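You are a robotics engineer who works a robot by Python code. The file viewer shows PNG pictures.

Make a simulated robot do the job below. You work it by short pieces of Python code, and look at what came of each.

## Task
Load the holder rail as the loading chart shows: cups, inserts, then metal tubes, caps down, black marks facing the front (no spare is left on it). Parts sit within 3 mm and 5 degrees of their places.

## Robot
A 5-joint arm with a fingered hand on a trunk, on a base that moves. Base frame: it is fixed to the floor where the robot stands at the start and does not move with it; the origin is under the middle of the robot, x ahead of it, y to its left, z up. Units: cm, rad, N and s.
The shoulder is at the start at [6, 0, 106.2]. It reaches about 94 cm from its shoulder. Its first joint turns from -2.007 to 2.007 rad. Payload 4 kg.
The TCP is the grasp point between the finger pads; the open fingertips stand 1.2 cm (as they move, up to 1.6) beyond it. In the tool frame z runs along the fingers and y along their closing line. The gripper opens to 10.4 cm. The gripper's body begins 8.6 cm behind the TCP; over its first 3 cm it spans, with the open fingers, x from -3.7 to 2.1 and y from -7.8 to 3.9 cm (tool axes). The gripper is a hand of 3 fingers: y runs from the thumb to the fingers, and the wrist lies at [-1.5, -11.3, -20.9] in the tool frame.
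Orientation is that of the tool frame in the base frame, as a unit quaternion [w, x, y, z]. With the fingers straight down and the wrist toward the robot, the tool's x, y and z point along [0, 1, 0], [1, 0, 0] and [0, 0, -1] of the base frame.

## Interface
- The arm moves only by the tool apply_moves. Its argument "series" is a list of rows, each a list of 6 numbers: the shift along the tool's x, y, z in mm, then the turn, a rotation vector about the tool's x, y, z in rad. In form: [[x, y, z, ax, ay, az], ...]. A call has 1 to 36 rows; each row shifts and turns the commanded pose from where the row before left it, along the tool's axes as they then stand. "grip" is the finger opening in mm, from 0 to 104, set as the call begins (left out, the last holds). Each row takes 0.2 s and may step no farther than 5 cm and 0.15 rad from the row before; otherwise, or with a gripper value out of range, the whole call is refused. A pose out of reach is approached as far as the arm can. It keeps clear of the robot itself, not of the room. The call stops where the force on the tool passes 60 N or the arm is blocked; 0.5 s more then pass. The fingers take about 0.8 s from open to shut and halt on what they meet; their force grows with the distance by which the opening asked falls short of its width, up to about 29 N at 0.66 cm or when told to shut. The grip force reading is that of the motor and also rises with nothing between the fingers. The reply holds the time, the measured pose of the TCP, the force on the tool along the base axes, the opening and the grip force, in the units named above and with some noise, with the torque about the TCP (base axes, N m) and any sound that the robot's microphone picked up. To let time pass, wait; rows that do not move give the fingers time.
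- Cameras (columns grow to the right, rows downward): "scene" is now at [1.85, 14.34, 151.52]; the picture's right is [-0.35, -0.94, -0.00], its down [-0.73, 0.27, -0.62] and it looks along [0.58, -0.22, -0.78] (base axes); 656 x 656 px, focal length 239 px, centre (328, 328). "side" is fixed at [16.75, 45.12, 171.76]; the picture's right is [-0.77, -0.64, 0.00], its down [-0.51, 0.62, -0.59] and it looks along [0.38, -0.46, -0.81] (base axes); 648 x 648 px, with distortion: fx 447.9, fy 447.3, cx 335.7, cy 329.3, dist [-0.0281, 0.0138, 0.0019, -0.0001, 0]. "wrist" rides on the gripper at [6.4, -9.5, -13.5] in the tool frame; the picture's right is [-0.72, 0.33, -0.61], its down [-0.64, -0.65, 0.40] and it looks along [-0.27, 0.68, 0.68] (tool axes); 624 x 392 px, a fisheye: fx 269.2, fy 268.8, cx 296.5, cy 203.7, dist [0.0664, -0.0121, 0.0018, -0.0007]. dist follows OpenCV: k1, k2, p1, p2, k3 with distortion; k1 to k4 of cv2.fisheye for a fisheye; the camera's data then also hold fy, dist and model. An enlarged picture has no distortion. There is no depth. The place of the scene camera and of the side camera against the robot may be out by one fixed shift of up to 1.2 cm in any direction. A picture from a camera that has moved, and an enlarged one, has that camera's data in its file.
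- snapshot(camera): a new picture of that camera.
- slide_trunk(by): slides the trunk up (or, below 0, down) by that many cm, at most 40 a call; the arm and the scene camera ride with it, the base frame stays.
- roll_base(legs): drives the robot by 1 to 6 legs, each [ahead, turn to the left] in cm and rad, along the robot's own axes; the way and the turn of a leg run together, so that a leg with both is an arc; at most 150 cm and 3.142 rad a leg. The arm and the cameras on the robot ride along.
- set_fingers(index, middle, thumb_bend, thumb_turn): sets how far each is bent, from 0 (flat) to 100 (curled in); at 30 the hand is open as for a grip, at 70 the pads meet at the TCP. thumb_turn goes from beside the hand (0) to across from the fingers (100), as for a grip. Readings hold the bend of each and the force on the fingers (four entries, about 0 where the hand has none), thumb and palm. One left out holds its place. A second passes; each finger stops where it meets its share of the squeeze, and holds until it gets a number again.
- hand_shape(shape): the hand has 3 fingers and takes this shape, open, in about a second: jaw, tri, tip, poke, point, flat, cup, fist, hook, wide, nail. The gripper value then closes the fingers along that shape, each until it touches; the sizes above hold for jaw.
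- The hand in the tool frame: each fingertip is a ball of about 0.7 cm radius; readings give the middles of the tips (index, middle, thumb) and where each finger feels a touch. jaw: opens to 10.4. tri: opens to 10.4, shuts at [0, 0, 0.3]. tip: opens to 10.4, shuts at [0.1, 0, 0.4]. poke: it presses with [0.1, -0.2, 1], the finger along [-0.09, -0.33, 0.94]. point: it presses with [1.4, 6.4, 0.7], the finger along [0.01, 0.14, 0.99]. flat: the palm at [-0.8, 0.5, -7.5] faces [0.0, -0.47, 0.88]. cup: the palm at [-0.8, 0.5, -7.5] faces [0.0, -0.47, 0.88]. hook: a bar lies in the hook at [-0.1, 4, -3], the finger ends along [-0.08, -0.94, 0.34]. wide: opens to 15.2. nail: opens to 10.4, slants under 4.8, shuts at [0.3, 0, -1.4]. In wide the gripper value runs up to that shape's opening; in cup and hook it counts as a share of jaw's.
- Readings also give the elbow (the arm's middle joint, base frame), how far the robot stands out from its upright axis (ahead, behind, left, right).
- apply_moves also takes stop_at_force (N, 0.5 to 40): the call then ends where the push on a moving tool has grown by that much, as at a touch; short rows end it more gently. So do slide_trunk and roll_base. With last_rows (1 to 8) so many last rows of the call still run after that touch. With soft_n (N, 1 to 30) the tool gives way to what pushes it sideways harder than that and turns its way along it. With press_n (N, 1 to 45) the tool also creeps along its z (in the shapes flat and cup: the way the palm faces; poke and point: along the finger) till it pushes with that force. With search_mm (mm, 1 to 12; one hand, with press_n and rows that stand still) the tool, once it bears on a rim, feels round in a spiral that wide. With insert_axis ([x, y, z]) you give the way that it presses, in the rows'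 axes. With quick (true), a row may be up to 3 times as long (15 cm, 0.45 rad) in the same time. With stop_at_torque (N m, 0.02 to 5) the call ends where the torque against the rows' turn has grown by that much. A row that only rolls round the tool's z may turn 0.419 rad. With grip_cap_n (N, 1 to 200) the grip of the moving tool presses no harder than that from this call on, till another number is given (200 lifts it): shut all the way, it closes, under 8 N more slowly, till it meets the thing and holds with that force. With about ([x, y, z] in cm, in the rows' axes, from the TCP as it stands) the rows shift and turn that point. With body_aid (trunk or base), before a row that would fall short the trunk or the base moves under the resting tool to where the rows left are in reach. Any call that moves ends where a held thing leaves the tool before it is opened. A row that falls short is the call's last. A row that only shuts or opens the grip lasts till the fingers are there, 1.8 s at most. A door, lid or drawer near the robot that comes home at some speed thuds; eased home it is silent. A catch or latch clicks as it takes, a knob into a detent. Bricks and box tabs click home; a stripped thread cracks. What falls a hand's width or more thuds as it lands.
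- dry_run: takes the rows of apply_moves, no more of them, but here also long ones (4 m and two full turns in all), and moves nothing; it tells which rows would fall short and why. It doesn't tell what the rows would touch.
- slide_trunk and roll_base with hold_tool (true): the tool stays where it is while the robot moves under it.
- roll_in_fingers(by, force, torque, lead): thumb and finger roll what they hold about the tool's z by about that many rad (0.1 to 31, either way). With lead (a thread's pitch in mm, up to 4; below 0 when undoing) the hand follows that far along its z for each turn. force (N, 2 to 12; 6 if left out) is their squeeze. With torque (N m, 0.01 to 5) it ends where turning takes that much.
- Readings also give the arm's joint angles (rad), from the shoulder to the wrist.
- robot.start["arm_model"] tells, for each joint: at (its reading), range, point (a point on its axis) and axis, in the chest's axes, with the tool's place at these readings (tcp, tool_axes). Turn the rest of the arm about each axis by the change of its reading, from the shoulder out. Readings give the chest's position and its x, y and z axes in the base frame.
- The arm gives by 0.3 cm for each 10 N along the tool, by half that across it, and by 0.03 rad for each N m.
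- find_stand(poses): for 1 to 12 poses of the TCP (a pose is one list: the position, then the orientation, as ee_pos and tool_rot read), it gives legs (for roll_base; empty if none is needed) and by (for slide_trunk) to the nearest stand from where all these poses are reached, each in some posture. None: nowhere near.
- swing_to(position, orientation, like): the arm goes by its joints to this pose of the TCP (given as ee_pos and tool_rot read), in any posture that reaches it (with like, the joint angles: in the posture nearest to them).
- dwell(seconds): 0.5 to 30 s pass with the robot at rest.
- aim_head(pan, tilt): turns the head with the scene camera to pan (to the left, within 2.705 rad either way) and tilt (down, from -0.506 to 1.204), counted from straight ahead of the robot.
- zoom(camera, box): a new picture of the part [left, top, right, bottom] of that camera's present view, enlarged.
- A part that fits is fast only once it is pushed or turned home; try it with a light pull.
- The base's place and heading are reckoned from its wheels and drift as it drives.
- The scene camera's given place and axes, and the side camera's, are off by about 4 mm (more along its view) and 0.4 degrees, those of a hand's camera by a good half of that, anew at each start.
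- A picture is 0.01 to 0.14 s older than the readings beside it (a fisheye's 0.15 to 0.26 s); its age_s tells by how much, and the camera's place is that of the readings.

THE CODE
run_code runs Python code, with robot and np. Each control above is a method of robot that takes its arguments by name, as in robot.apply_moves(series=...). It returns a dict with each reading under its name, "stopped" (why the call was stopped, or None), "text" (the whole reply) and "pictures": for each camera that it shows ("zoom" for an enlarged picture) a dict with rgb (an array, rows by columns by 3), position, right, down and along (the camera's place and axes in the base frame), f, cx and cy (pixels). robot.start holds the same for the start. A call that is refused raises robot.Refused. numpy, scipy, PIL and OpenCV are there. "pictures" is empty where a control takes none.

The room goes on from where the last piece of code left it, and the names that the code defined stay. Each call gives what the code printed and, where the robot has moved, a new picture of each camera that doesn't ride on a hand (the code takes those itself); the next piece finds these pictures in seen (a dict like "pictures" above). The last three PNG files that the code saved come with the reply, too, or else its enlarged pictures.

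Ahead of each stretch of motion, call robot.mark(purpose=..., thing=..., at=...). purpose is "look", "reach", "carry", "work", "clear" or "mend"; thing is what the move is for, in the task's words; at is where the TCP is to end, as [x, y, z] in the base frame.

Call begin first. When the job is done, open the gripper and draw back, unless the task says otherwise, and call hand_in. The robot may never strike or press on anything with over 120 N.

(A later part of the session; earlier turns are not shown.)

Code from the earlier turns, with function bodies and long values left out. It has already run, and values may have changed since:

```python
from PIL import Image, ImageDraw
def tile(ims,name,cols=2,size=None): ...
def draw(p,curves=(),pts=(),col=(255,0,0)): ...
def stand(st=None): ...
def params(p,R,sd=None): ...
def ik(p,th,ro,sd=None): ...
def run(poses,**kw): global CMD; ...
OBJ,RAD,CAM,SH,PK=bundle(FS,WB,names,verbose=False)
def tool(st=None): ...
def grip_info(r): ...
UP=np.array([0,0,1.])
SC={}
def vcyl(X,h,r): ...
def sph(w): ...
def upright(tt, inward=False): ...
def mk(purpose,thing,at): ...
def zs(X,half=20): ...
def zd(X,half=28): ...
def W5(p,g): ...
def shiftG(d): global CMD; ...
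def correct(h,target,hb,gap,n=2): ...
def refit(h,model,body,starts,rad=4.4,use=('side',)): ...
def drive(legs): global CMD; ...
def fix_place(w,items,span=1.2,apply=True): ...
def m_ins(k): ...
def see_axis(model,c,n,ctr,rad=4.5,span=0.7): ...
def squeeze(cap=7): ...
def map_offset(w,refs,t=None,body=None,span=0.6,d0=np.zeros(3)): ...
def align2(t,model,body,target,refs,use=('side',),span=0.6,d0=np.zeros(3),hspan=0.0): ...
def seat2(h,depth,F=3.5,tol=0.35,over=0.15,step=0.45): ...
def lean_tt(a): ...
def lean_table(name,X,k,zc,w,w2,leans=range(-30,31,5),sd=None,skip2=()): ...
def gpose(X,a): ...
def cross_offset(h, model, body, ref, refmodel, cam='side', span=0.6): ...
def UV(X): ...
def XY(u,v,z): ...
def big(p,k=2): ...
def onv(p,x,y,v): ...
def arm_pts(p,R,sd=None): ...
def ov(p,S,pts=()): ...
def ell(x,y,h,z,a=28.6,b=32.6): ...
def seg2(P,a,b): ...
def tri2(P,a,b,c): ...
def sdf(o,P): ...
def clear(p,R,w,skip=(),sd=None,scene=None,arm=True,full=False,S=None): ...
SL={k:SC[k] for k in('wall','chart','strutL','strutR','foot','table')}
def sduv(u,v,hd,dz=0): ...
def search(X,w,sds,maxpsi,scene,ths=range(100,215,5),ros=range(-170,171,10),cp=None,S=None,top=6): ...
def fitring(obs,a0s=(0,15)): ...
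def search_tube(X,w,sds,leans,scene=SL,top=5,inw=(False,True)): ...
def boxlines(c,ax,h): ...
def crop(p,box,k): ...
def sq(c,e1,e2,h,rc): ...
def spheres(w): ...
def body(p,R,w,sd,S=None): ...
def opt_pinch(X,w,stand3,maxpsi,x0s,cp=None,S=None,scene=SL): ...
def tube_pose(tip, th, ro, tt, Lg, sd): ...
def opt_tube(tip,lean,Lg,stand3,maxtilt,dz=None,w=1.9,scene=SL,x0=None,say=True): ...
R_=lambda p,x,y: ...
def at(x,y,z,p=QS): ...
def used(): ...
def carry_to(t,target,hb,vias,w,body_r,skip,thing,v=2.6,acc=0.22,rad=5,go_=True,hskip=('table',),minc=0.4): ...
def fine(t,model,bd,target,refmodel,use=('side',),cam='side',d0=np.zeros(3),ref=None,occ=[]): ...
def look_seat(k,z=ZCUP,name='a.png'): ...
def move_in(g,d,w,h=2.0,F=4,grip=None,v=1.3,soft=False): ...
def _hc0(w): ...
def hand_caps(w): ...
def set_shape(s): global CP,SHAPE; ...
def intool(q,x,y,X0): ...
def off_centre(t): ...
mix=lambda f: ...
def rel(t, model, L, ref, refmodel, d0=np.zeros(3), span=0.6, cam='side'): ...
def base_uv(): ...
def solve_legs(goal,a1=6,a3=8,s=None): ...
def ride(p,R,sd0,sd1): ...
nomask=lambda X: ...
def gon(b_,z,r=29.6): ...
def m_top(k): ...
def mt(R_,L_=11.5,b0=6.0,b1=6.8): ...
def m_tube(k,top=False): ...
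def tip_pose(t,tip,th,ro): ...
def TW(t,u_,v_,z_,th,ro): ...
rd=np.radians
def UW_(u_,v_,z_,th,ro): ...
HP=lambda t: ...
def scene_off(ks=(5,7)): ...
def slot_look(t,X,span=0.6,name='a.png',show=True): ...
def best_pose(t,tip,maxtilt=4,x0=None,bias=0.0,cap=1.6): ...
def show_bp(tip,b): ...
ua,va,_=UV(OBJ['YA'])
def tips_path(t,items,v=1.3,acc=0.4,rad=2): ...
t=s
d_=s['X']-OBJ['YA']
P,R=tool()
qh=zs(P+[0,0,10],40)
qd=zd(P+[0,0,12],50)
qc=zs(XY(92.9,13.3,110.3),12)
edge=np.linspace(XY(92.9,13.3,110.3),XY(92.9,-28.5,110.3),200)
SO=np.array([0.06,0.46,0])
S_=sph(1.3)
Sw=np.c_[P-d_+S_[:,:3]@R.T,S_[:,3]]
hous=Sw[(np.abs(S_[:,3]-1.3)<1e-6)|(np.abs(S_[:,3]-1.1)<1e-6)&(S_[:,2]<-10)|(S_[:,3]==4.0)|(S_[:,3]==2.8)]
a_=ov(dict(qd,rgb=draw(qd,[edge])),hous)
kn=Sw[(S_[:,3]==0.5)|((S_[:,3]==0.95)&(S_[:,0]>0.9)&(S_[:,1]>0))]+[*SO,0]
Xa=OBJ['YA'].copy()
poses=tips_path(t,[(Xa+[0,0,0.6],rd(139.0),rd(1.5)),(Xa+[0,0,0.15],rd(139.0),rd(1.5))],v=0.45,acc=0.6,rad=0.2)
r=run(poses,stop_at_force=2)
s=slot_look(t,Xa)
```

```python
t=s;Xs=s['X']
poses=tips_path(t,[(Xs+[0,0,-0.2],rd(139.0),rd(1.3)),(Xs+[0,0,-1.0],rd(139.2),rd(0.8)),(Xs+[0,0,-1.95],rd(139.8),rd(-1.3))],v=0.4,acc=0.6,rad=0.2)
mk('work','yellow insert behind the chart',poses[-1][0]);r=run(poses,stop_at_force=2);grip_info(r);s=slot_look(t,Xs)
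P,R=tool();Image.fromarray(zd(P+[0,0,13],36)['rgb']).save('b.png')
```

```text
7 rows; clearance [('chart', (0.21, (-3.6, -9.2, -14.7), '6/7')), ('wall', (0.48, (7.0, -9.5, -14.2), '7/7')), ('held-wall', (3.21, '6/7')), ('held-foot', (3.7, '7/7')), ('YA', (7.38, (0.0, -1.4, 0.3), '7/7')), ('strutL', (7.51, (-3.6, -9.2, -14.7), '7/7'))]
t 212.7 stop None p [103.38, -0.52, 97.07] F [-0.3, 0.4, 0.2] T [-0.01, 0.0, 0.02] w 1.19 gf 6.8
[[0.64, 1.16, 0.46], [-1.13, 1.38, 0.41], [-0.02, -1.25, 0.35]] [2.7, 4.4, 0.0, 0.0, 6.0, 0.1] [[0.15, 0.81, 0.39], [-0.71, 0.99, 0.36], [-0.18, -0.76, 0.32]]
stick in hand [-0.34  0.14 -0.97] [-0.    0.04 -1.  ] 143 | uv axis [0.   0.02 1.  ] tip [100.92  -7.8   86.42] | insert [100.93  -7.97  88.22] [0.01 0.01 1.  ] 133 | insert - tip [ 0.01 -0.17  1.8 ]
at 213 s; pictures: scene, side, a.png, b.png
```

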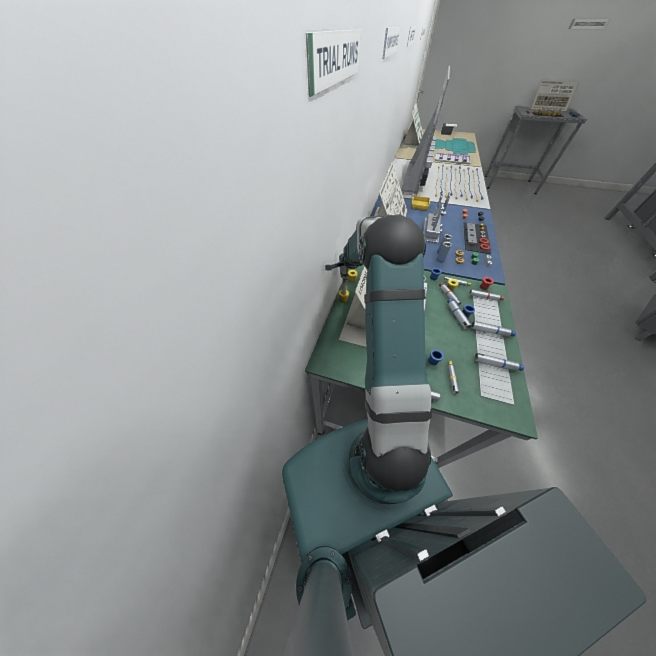

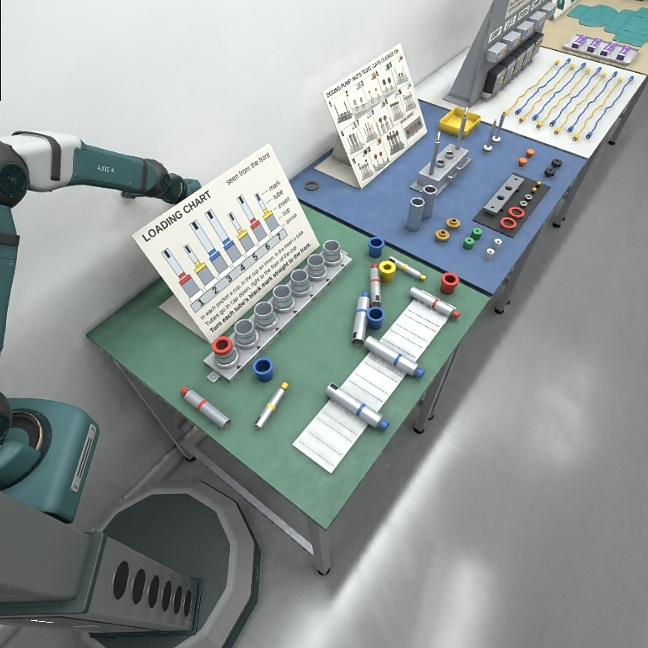

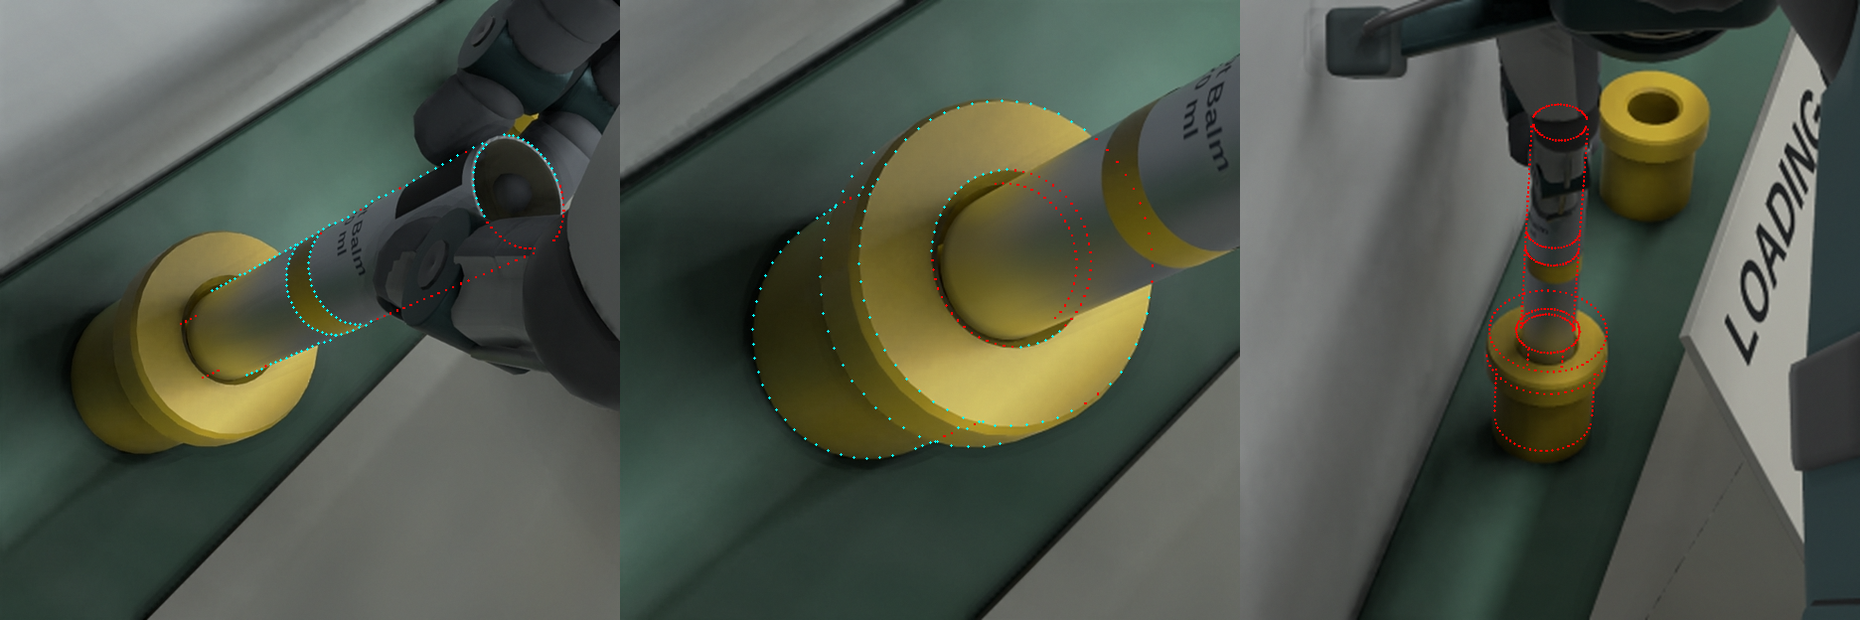

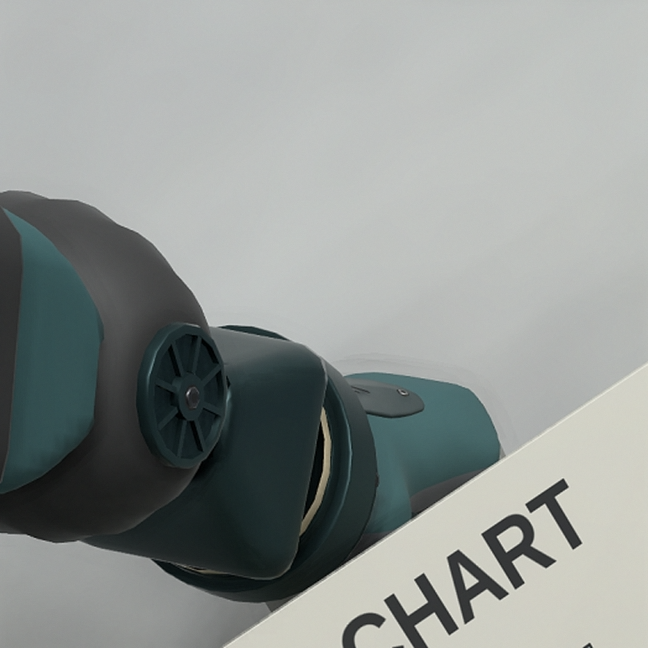

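```python
t=s;t0=dict(t)
poses=tips_path(t,[(XY(100.75,-6.6,86.25),rd(141.5),rd(-1.8)),(XY(100.5,-5,86.2),rd(143.0),rd(-2.0))],v=0.5,acc=0.6,rad=0.5)
r=run(poses,stop_at_force=2.5);grip_info(r);s=slot_look(t,XY(100.55,-5.3,88.25),span=0.9)
```

```text
6 rows; clearance [('chart', (0.28, (-3.6, -9.2, -14.7), '1/6')), ('wall', (0.4, (7.0, -9.5, -14.2), '3/6')), ('held-wall', (3.22, '3/6')), ('held-foot', (3.24, '6/6')), ('YA', (7.3, (0.6, 1.4, 0.4), '6/6')), ('strutL', (7.5, (-3.6, -9.2, -14.7), '6/6'))]
t 214.4 stop None p [103.17, 1.7, 96.68] F [0.1, -0.4, 0.3] T [0.02, -0.01, 0.02] w 1.16 gf 6.8
[[0.64, 1.16, 0.46], [-1.13, 1.38, 0.41], [-0.02, -1.25, 0.35]] [2.7, 4.3, 0.0, 0.1, 5.8, 0.0] [[0.2, 0.79, 0.37], [-0.8, 1.0, 0.35], [-0.11, -0.78, 0.28]]
stick in hand [-0.33  0.11 -0.98] [ 0.    0.02 -1.  ] 140 | uv axis [ 0.04 -0.01  1.  ] tip [100.56  -5.11  86.07] | insert [100.61  -5.33  88.37] [ 0.01 -0.    1.  ] 130 | insert - tip [ 0.04 -0.22  2.31]
at 214 s; pictures: scene, side, a.png
```

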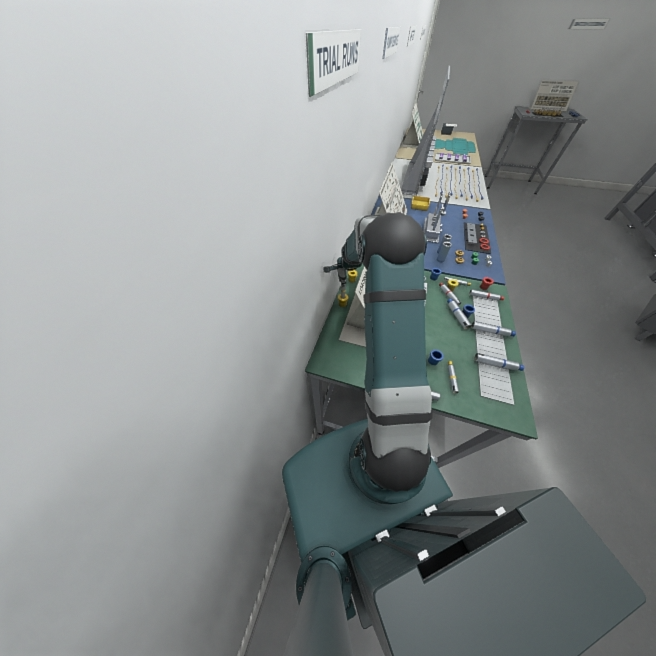

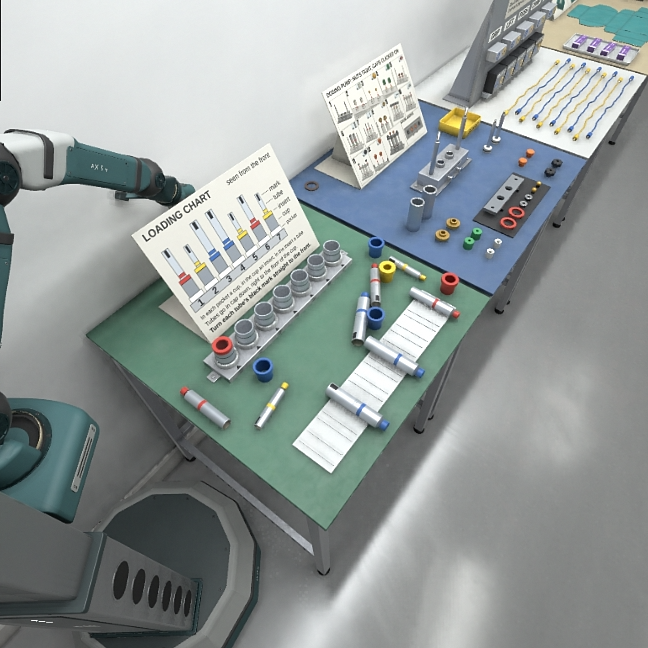

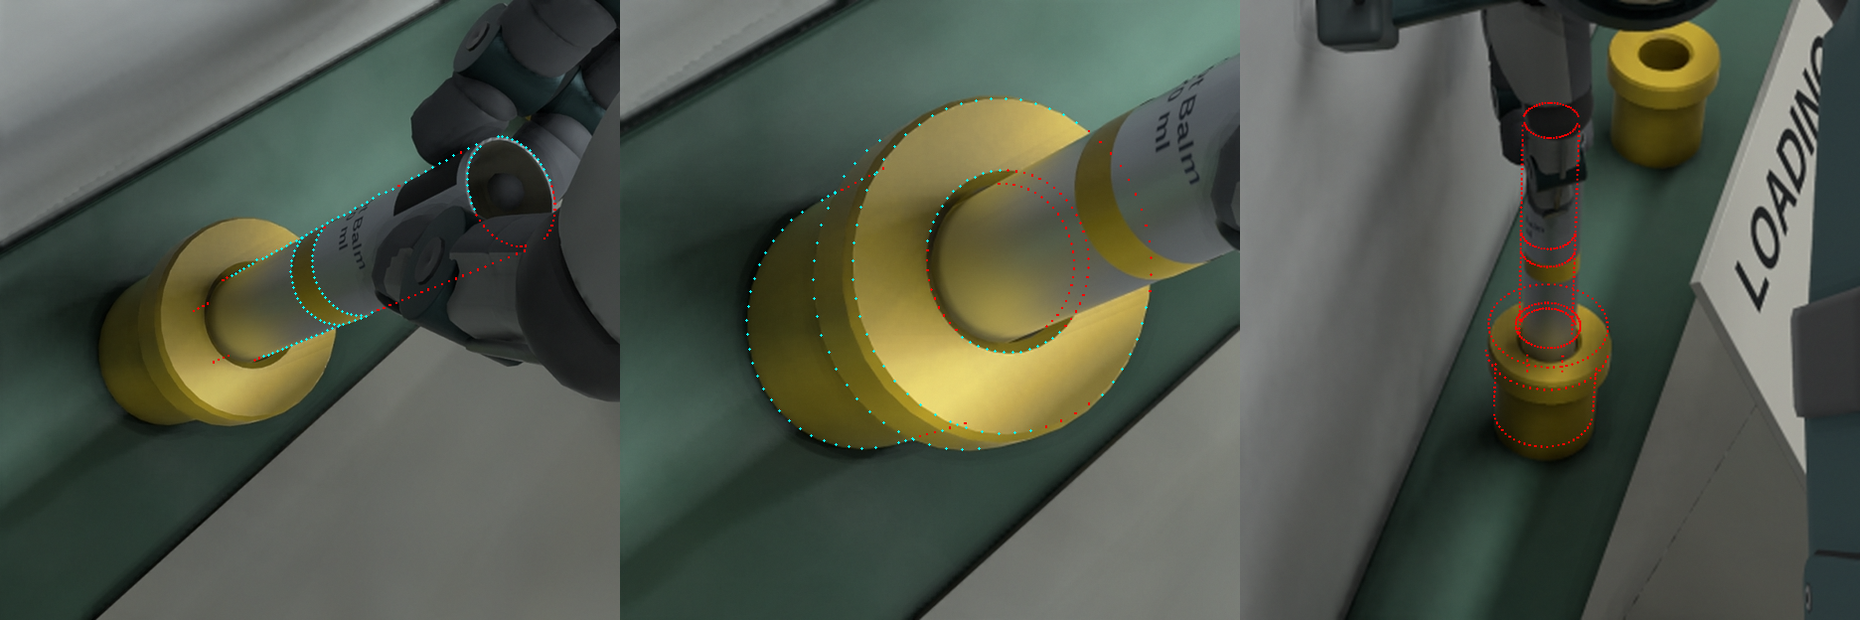

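```python
t=s
poses=tips_path(t,[(XY(100.2,-1,86.3),rd(145),rd(-1.6)),(XY(100,4,86.3),rd(146.3),rd(-1.2)),(XY(100.0,7,86.3),rd(145.0),rd(-2.4)),(XY(100,9.5,86.3),rd(143.2),rd(-2.4))],v=0.52,acc=0.6,rad=1.5)
r=run(poses,stop_at_force=2.5);grip_info(r);P,R=tool();tip=P+R@(t['ct']-11.5*t['nt']);s=slot_look(t,np.r_[tip[:2],88.3]+XY(0,-0.3,0),span=0.9)
```

```text
30 rows; clearance [('chart', (0.31, (-3.6, -9.2, -14.7), '25/30')), ('wall', (0.37, (1.4, 3.1, -7.9), '1/30')), ('held-foot', (2.97, '26/30')), ('held-wall', (3.35, '3/30')), ('held-strutL', (3.6, '19/30')), ('strutL', (6.24, (-1.5, -3.2, -11.0), '17/30'))]
t 220.9 stop None p [101.56, 16.39, 96.96] F [1.0, 0.8, -0.1] T [-0.07, -0.04, 0.02] w 1.3 gf 6.6
[[0.53, 1.13, 0.27], [-1.06, 1.33, 0.41], [-0.08, -1.49, 0.33]] [3.3, 4.6, 0.1, 0.1, 6.2, 0.1] [[0.09, 0.79, 0.32], [-0.92, 0.93, 0.4], [-0.14, -0.75, 0.35]]
stick in hand [-0.4   0.03 -1.  ] [-0.02 -0.   -1.  ] 137 | uv axis [ 0. -0.  1.] tip [100.34   9.43  86.28] | insert [100.32   9.25  88.37] [0.01 0.01 1.  ] 135 | insert - tip [-0.02 -0.18  2.09]
at 221 s; pictures: scene, side, a.png
```

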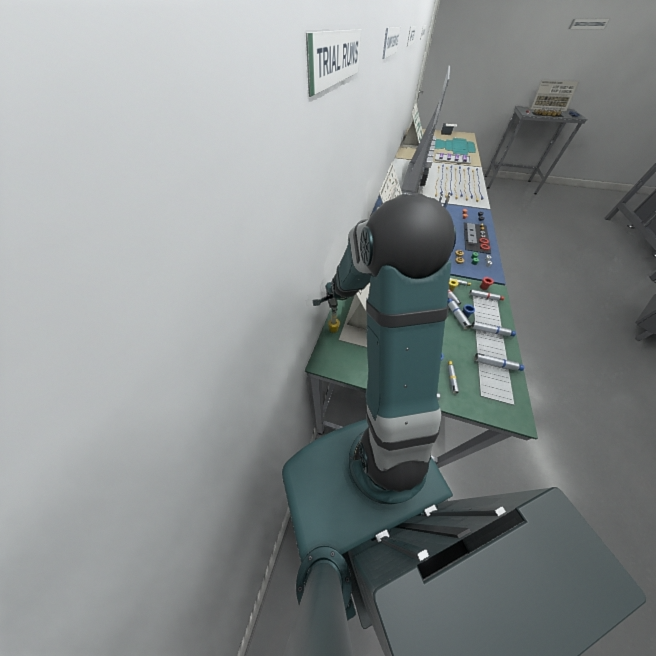

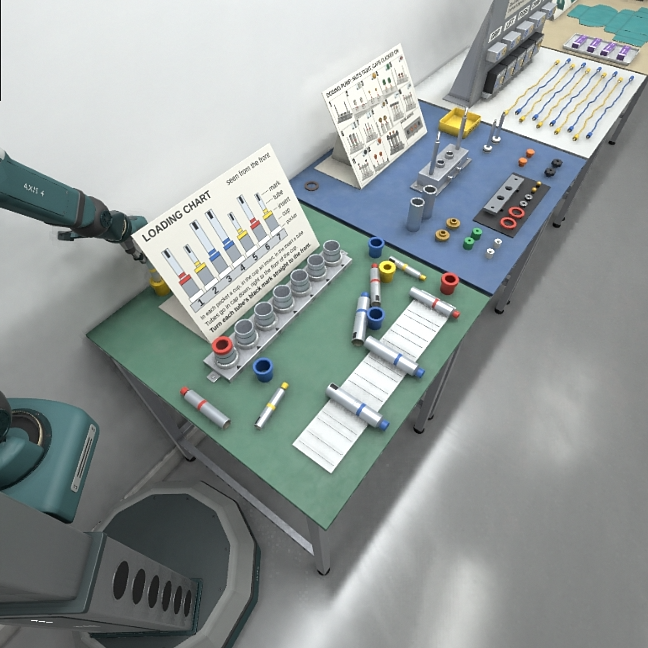

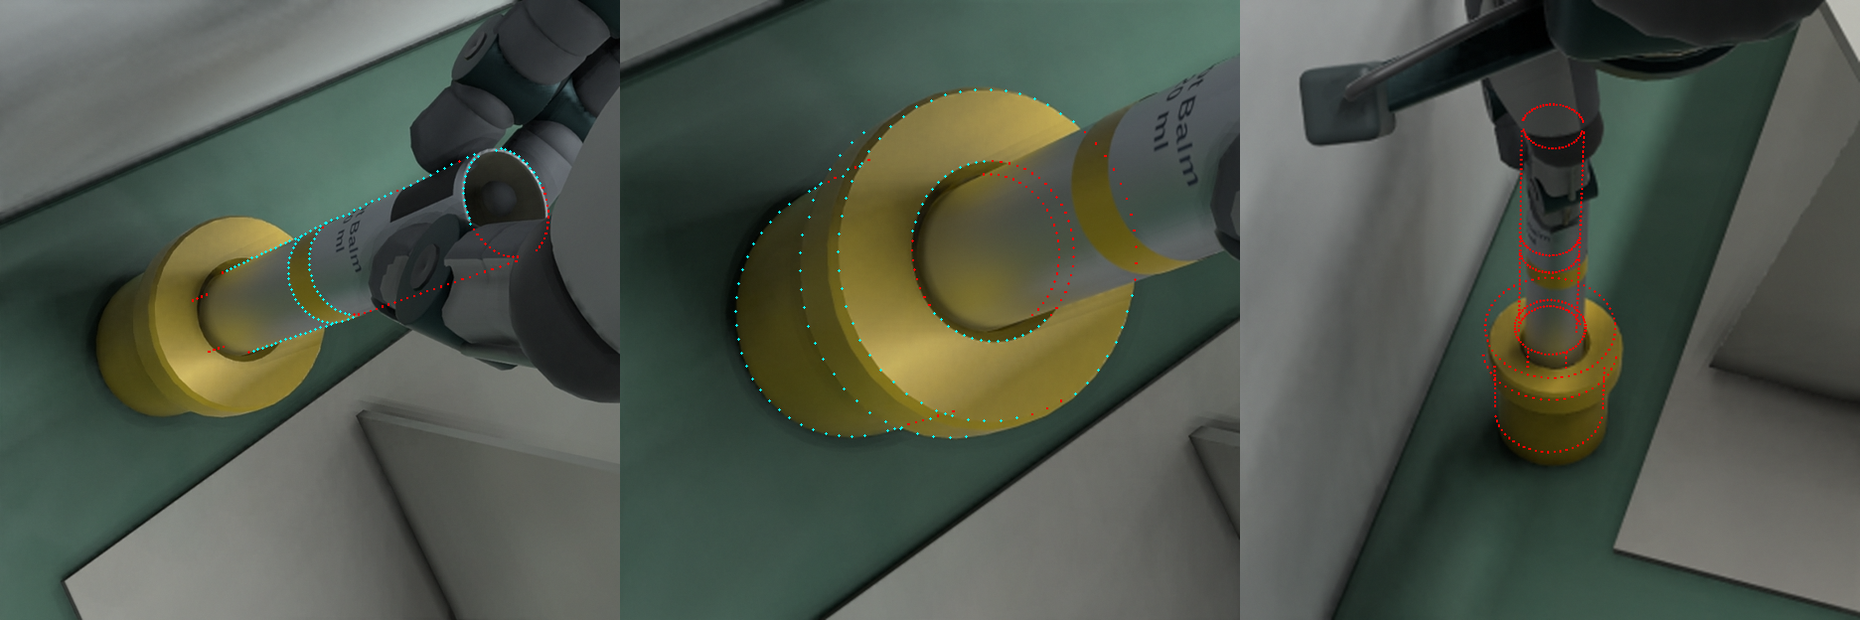

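```python
t=s;th,ro=upright(-t['nt'])
poses=tips_path(t,[(XY(99.9,13,86.3),th,ro+0.01),(XY(98.7,20.2,86.3),th,ro)],v=0.9,acc=0.4,rad=2)
r=run(poses);grip_info(r);P,R=tool();tip=P+R@(t['ct']-11.5*t['nt']);s=slot_look(t,np.r_[tip[:2],88.3]+XY(0,-0.2,0),span=0.9)
```

```text
15 rows; clearance [('chart', (0.67, (-3.8, -6.3, -14.3), '1/15')), ('wall', (0.71, (1.4, 3.1, -7.9), '1/15')), ('held-foot', (2.8, '6/15')), ('held-wall', (3.96, '2/15')), ('held-strutL', (5.93, '2/15')), ('strutL', (7.41, (-1.1, 1.4, 0.4), '1/15'))]
t 224.1 stop None p [99.28, 27.09, 97.04] F [0.1, 0.2, 0.8] T [-0.01, -0.02, 0.0] w 1.12 gf 6.6
[[0.55, 1.16, 0.43], [-1.06, 1.33, 0.41], [0.05, -1.38, 0.31]] [2.5, 5.0, 0.0, 0.0, 5.6, 0.0] [[0.14, 0.71, 0.41], [-0.87, 0.98, 0.36], [-0.16, -0.76, 0.3]]
stick in hand [-0.37  0.11 -0.93] [ 0.02  0.01 -1.  ] 142 | uv axis [0.04 0.02 1.  ] tip [98.33 20.03 86.35] | insert [98.42 19.88 88.43] [0.01 0.01 1.  ] 133 | insert - tip [ 0.08 -0.14  2.08]
at 224 s; pictures: scene, side, a.png
```

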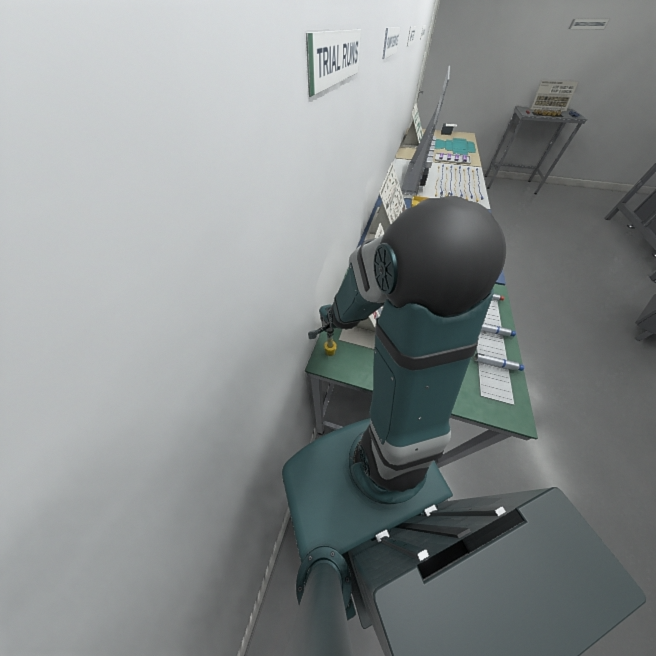

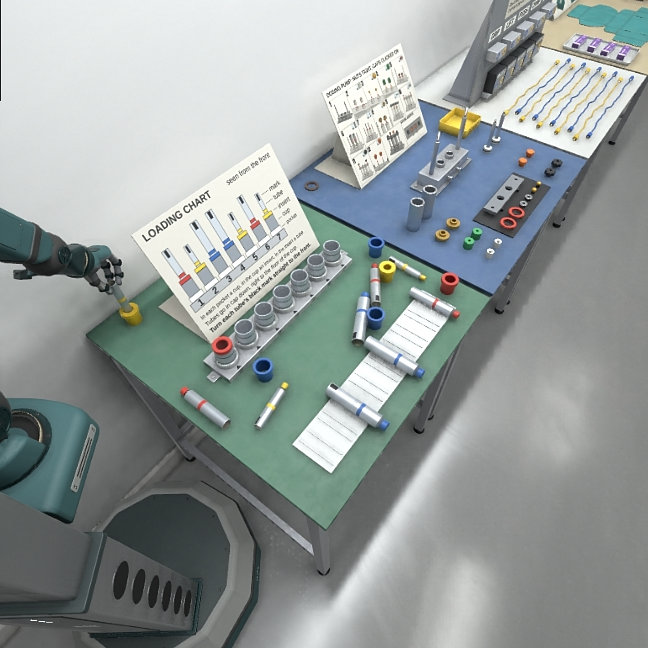

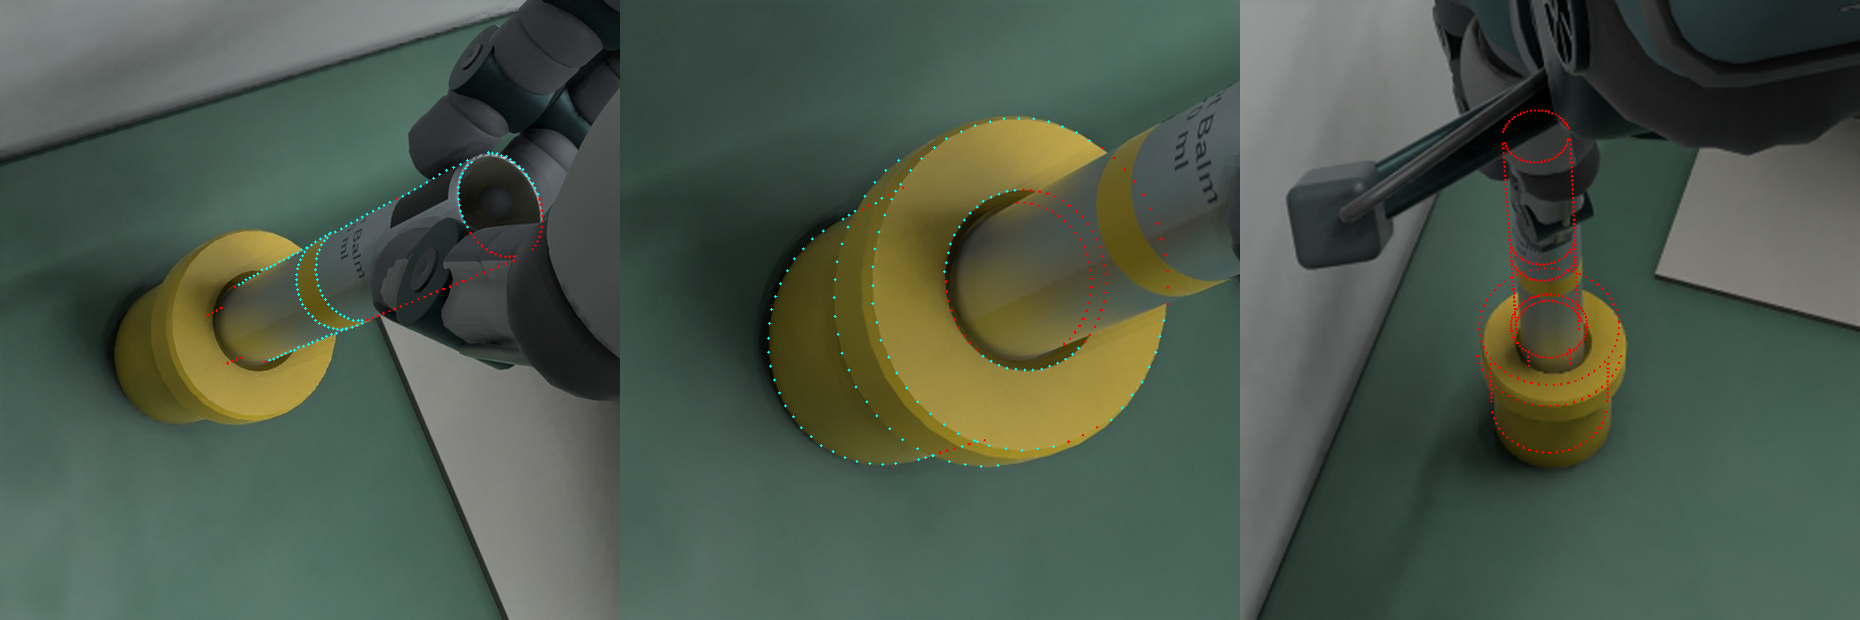

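```python
OBJ['YA']=np.r_[s['X'][:2],88.3];SC['YA']=vcyl(OBJ['YA'],4.4,2.2)
t=dict(s);t['nt']=np.array([0.0,0.02,-1.0]);t['nt']/=np.linalg.norm(t['nt']);t['ct']=np.array([-0.35,0.11,-0.95])
ub,vb,_=UV(OBJ['YB']);print(ub,vb)
for tip in(XY(ub,vb,89.2),XY(ub,vb,87.6),XY(ub,vb,86.9),XY(ub,vb,86.4),XY(100.2,-20,86.8),XY(100,-17,86.5),XY(100.1,-13,86.4),XY(100.2,-9,86.3)):
    b=best_pose(t,tip,6);show_bp(tip,b);print('      q',ik(b['p'],b['th'],b['ro']).round(2))
```

```text
100.61022281619442 -22.216659624608475
[100.6 -22.2  89.2] [138.    7.1] tilt 5.9 [-0.09  0.05  0.99] (0.74, 'wall', (7.3, -10.1, -14.8)) (0.79, 'chart', (-1.5, -4.5, -12.0))
      q [0.39 1.06 0.   0.84 0.   0.51 0.12]
[100.6 -22.2  87.6] [139.1   4.5] tilt 4.0 [-0.06  0.03  1.  ] (0.4, 'wall', (7.3, -10.1, -14.8)) (0.43, 'chart', (-3.6, -7.1, -13.7))
      q [0.39 1.11 0.   0.79 0.   0.54 0.08]
[100.6 -22.2  86.9] [140.    3.6] tilt 2.9 [-0.05  0.02  1.  ] (0.22, 'wall', (7.3, -10.1, -14.8)) (0.22, 'chart', (-3.6, -9.2, -14.7))
      q [0.38 1.14 0.   0.74 0.   0.57 0.06]
[100.6 -22.2  86.4] [136.9  -2.8] tilt 5.3 [0.   0.09 1.  ] (0.19, 'wall', (7.3, -10.1, -14.8)) (0.19, 'chart', (-3.6, -9.2, -14.7))
      q [ 0.37  1.08  0.    0.89  0.    0.42 -0.05]
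[100.2 -20.   86.8] [141.1   1.1] tilt 1.0 [-0.01  0.01  1.  ] (0.35, 'wall', (7.3, -10.1, -14.8)) (0.37, 'chart', (-3.6, -9.2, -14.7))
      q [0.37 1.06 0.   0.89 0.   0.52 0.02]
[100.  -17.   86.5] [142.3  -0.6] tilt 0.6 [ 0.01 -0.    1.  ] (0.4, 'wall', (7.3, -10.1, -14.8)) (0.4, 'chart', (-3.6, -9.2, -14.7))
      q [ 0.36  0.97  0.    1.06  0.    0.45 -0.01]
[100.1 -13.   86.4] [141.   -4.8] tilt 3.1 [0.04 0.03 1.  ] (0.51, 'wall', (7.3, -10.1, -14.8)) (0.51, 'chart', (-3.6, -9.2, -14.7))
      q [ 0.33  0.83  0.    1.33  0.    0.3  -0.08]
[100.2  -9.   86.3] [142.5  -3.2] tilt 2.0 [0.04 0.   1.  ] (0.53, 'wall', (7.3, -10.1, -14.8)) (0.53, 'chart', (-3.6, -9.2, -14.7))
      q [ 0.32  0.75  0.    1.48  0.    0.26 -0.06]
at 224 s; pictures: none, as the robot has not moved
```

```python
P,R=tool();tip=P+R@(s['ct']-11.5*s['nt']);tm,rm,_=params(P,R)
it=[(tip+0.0*UP+XY(0.1,-0.08,4.2),tm,rm),(XY(99.3,13,91.8),rd(141.5),0),(XY(99.3,3,92),rd(141.5),0),(XY(99.4,-10,92),rd(141),rd(0)),(XY(99.7,-20.0,91.0),rd(139.5),rd(2))]
poses=tips_path(t,it,v=2.2,acc=0.25,rad=2)
mk('reach','yellow insert behind the chart',XY(100.6,-22.2,97));r=run(poses);grip_info(r);s=slot_look(t,OBJ['YB'])
print('arm frame offset',UV(s['X']-OBJ['YB']))
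```

```text
24 rows; clearance [('wall', (1.03, (7.3, -10.1, -14.8), '42/42')), ('chart', (1.62, (-1.5, -3.2, -11.0), '42/42')), ('held-strutL', (4.46, '18/42')), ('held-wall', (4.55, '42/42')), ('held-strutR', (4.61, '42/42')), ('strutL', (6.92, (0.0, -2.3, -1.2), '20/42'))]
t 229.3 stop None p [102.53, -12.8, 101.66] F [0.2, -0.5, -0.6] T [-0.04, -0.04, 0.0] w 1.4 gf 6.1
[[0.54, 1.11, 0.24], [-1.06, 1.33, 0.41], [0.03, -1.22, 0.25]] [3.1, 4.0, 0.0, 0.0, 5.8, 0.0] [[0.21, 0.78, 0.28], [-0.77, 0.92, 0.41], [-0.21, -0.81, 0.24]]
stick in hand [-0.36  0.06 -1.04] [-0.03  0.03 -1.  ] 149 | uv axis [-0.06  0.01  1.  ] tip [ 99.83 -19.73  90.98] | insert [100.39 -22.26  88.23] [0. 0. 1.] 126 | insert - tip [ 0.56 -2.53 -2.75]
arm frame offset [-0.22 -0.04 -0.07]
at 229 s; pictures: scene, side, a.png
```

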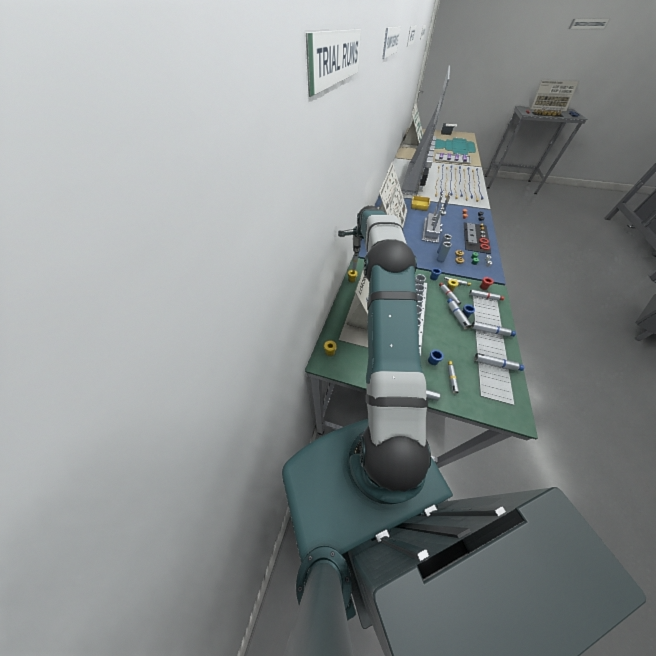

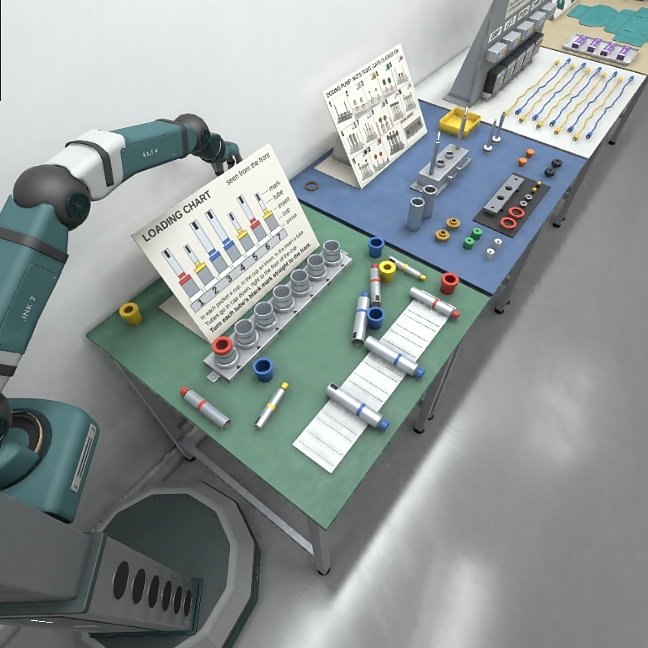

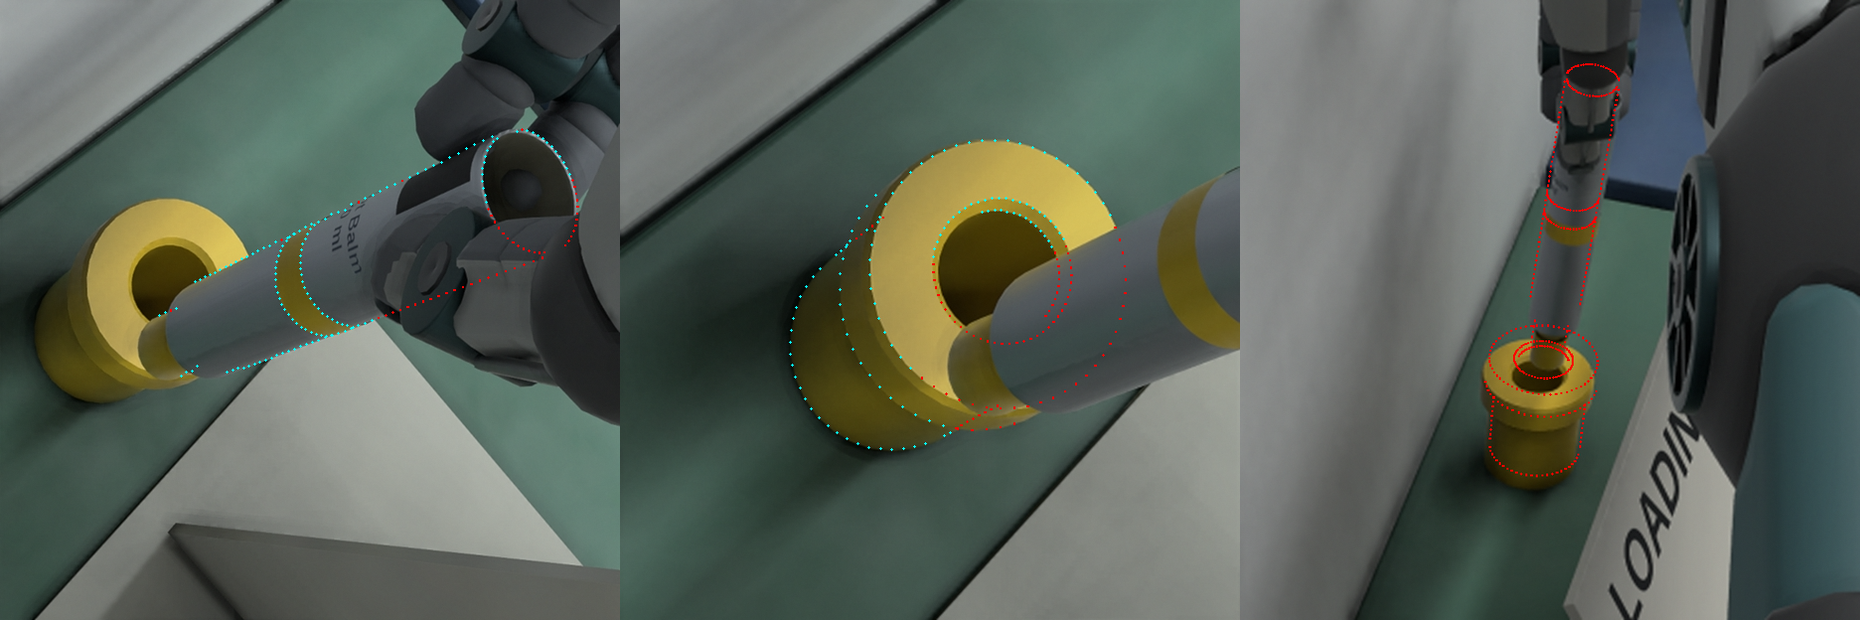

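```python
d_=s['X']-OBJ['YB'];shiftG(-d_);t=s;Xb=OBJ['YB'].copy()
bs=[best_pose(t,Xb+[0,0,z_],5) for z_ in(0.3,-0.7,-1.5)]
for z_,b in zip((0.3,-0.7,-1.5),bs): show_bp(Xb+[0,0,z_],b)
b=bs[0];poses=tips_path(t,[(Xb+XY(-0.15,0.5,1.0),b['th'],b['ro']),(Xb+[0,0,0.25],b['th'],b['ro'])],v=0.5,acc=0.6,rad=0.3)
r=run(poses,stop_at_force=2);grip_info(r);s=slot_look(t,Xb)
```

```text
[100.6 -22.2  88.6] [137.9   2.8] tilt 5.0 [-0.08  0.04  1.  ] (0.61, 'wall', (7.3, -10.1, -14.8)) (0.85, 'chart', (-3.6, -7.1, -13.7))
[100.6 -22.2  87.6] [138.7   1.9] tilt 4.0 [-0.06  0.03  1.  ] (0.45, 'wall', (7.3, -10.1, -14.8)) (0.45, 'chart', (-3.6, -9.2, -14.7))
[100.6 -22.2  86.8] [138.9  -0.7] tilt 2.8 [-0.03  0.04  1.  ] (0.24, 'wall', (7.3, -10.1, -14.8)) (0.24, 'chart', (-3.6, -9.2, -14.7))
8 rows; clearance [('wall', (0.63, (7.3, -10.1, -14.8), '8/8')), ('chart', (0.76, (-3.6, -7.1, -13.7), '8/8')), ('held-wall', (3.59, '8/8')), ('held-strutR', (4.9, '5/8')), ('held-foot', (5.07, '8/8')), ('strutR', (6.42, (-1.5, -3.2, -11.0), '8/8'))]
t 231.2 stop None p [103.21, -14.91, 99.19] F [-0.8, 0.5, 0.1] T [-0.01, -0.01, 0.0] w 1.4 gf 7.0
[[0.54, 1.11, 0.24], [-1.06, 1.33, 0.41], [0.03, -1.22, 0.25]] [3.0, 4.1, 0.0, 0.1, 5.9, 0.1] [[0.2, 0.83, 0.37], [-0.87, 0.89, 0.37], [-0.08, -0.77, 0.26]]
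stick in hand [-0.38  0.11 -0.98] [-0.03  0.03 -1.  ] 149 | uv axis [-0.08  0.04  1.  ] tip [100.75 -22.26  88.43] | insert [100.78 -21.96  88.19] [0.01 0.   1.  ] 141 | insert - tip [ 0.03  0.29 -0.24]
at 231 s; pictures: scene, side, a.png
```

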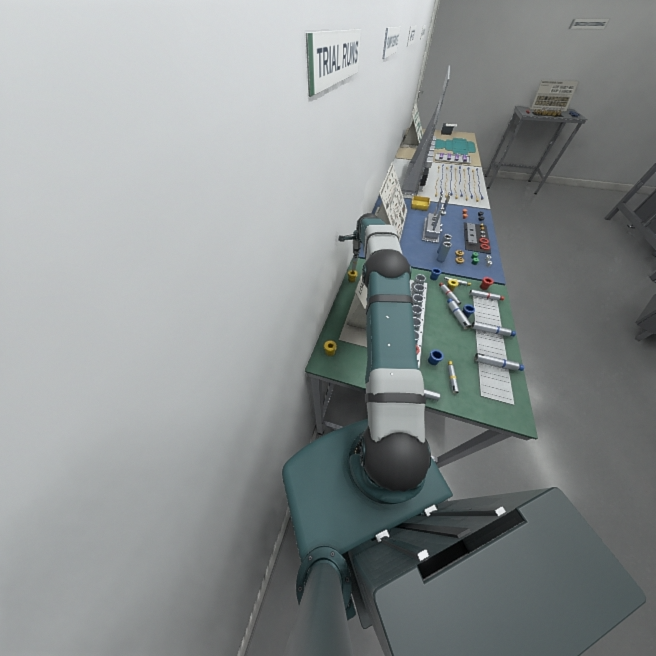

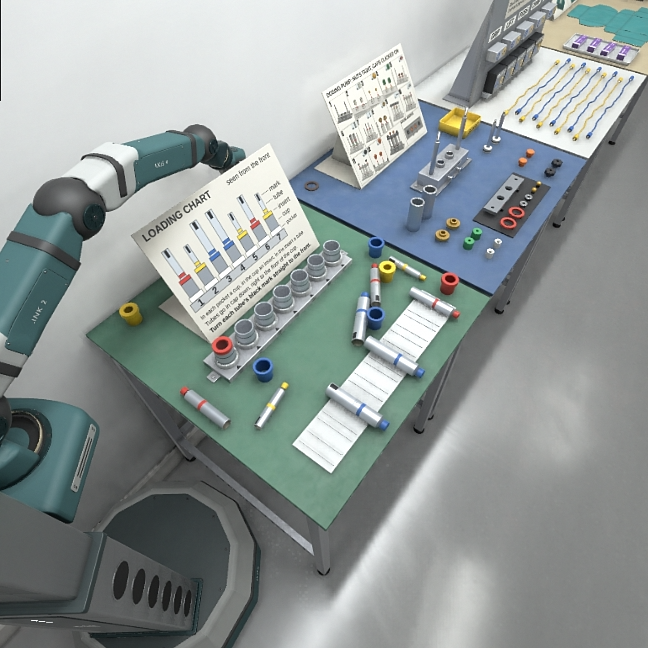

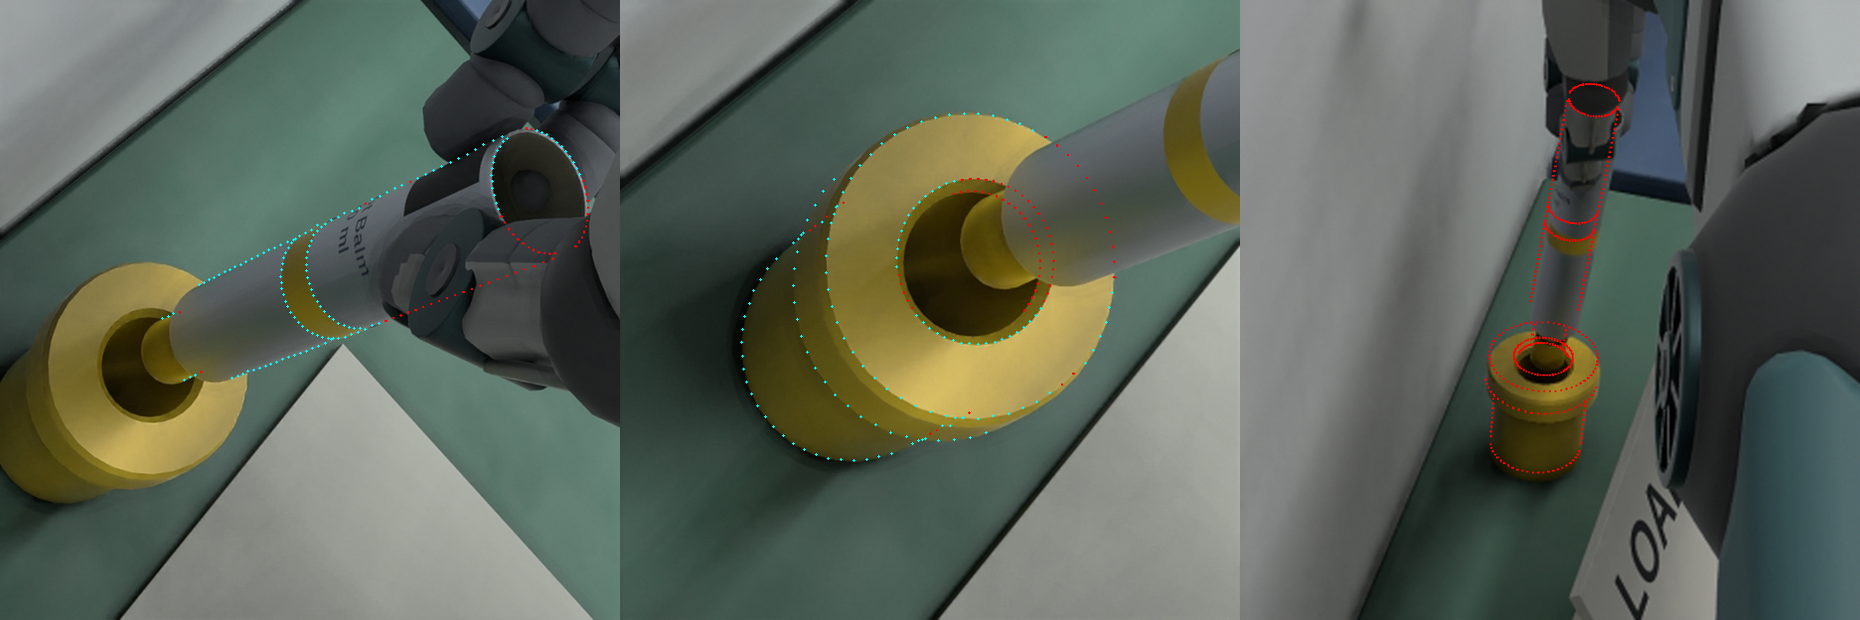

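```python
d_=s['X']-OBJ['YB'];shiftG(-0.7*d_);Xs=s['X']-0.7*d_;t=s
it=[(Xs+[0,0,-0.2],rd(138.2),rd(2.4))]
for tip in(Xs+[0,0,-1.25],XY(100.25,-20.5,86.9),XY(100.0,-18,86.65)):
    b=best_pose(t,tip,3.5);show_bp(tip,b);it.append((tip,b['th'],b['ro']))
poses=tips_path(t,it,v=0.45,acc=0.6,rad=0.25)
mk('work','yellow insert behind the chart',XY(99.3,13,97));r=run(poses,stop_at_force=2.2);grip_info(r)
P,R=tool();tip=P+R@(t['ct']-11.5*t['nt']);s=slot_look(t,np.r_[tip[:2],88.3]+XY(0,-0.3,0),span=0.9);Image.fromarray(zd(P+[0,0,13],36)['rgb']).save('b.png')
```

```text
[100.7 -22.1  87. ] [138.9   0.1] tilt 3.0 [-0.04  0.03  1.  ] (0.29, 'wall', (7.3, -10.1, -14.8)) (0.31, 'chart', (-3.6, -9.2, -14.7))
[100.3 -20.5  86.9] [140.2  -1.8] tilt 1.1 [-0.02  0.01  1.  ] (0.43, 'wall', (7.3, -10.1, -14.8)) (0.43, 'chart', (-3.6, -9.2, -14.7))
[100.  -18.   86.6] [141.3  -3.8] tilt 0.6 [0.01 0.   1.  ] (0.51, 'wall', (7.3, -10.1, -14.8)) (0.51, 'chart', (-3.6, -9.2, -14.7))
13 rows; clearance [('wall', (0.29, (7.3, -10.1, -14.8), '4/13')), ('chart', (0.32, (-3.6, -9.2, -14.7), '4/13')), ('held-foot', (3.22, '13/13')), ('held-wall', (3.56, '3/13')), ('held-strutR', (3.97, '9/13')), ('strutR', (6.24, (-1.5, -3.2, -11.0), '3/13'))]
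t 234.1 stop None p [103.08, -11.02, 97.3] F [0.0, 0.1, 0.0] T [-0.03, -0.06, -0.02] w 1.41 gf 6.9
[[0.54, 1.11, 0.24], [-1.06, 1.33, 0.41], [0.03, -1.22, 0.25]] [3.1, 4.3, 0.0, 0.1, 5.9, 0.1] [[0.2, 0.74, 0.35], [-0.74, 0.97, 0.4], [-0.16, -0.75, 0.19]]
stick in hand [-0.35  0.03 -1.04] [-0.02 -0.   -1.  ] 141 | uv axis [0.01 0.04 1.  ] tip [ 99.96 -18.4   86.89] | insert [ 99.93 -18.75  88.49] [0.01 0.   1.  ] 127 | insert - tip [-0.04 -0.35  1.59]
at 234 s; pictures: scene, side, a.png, b.png
```

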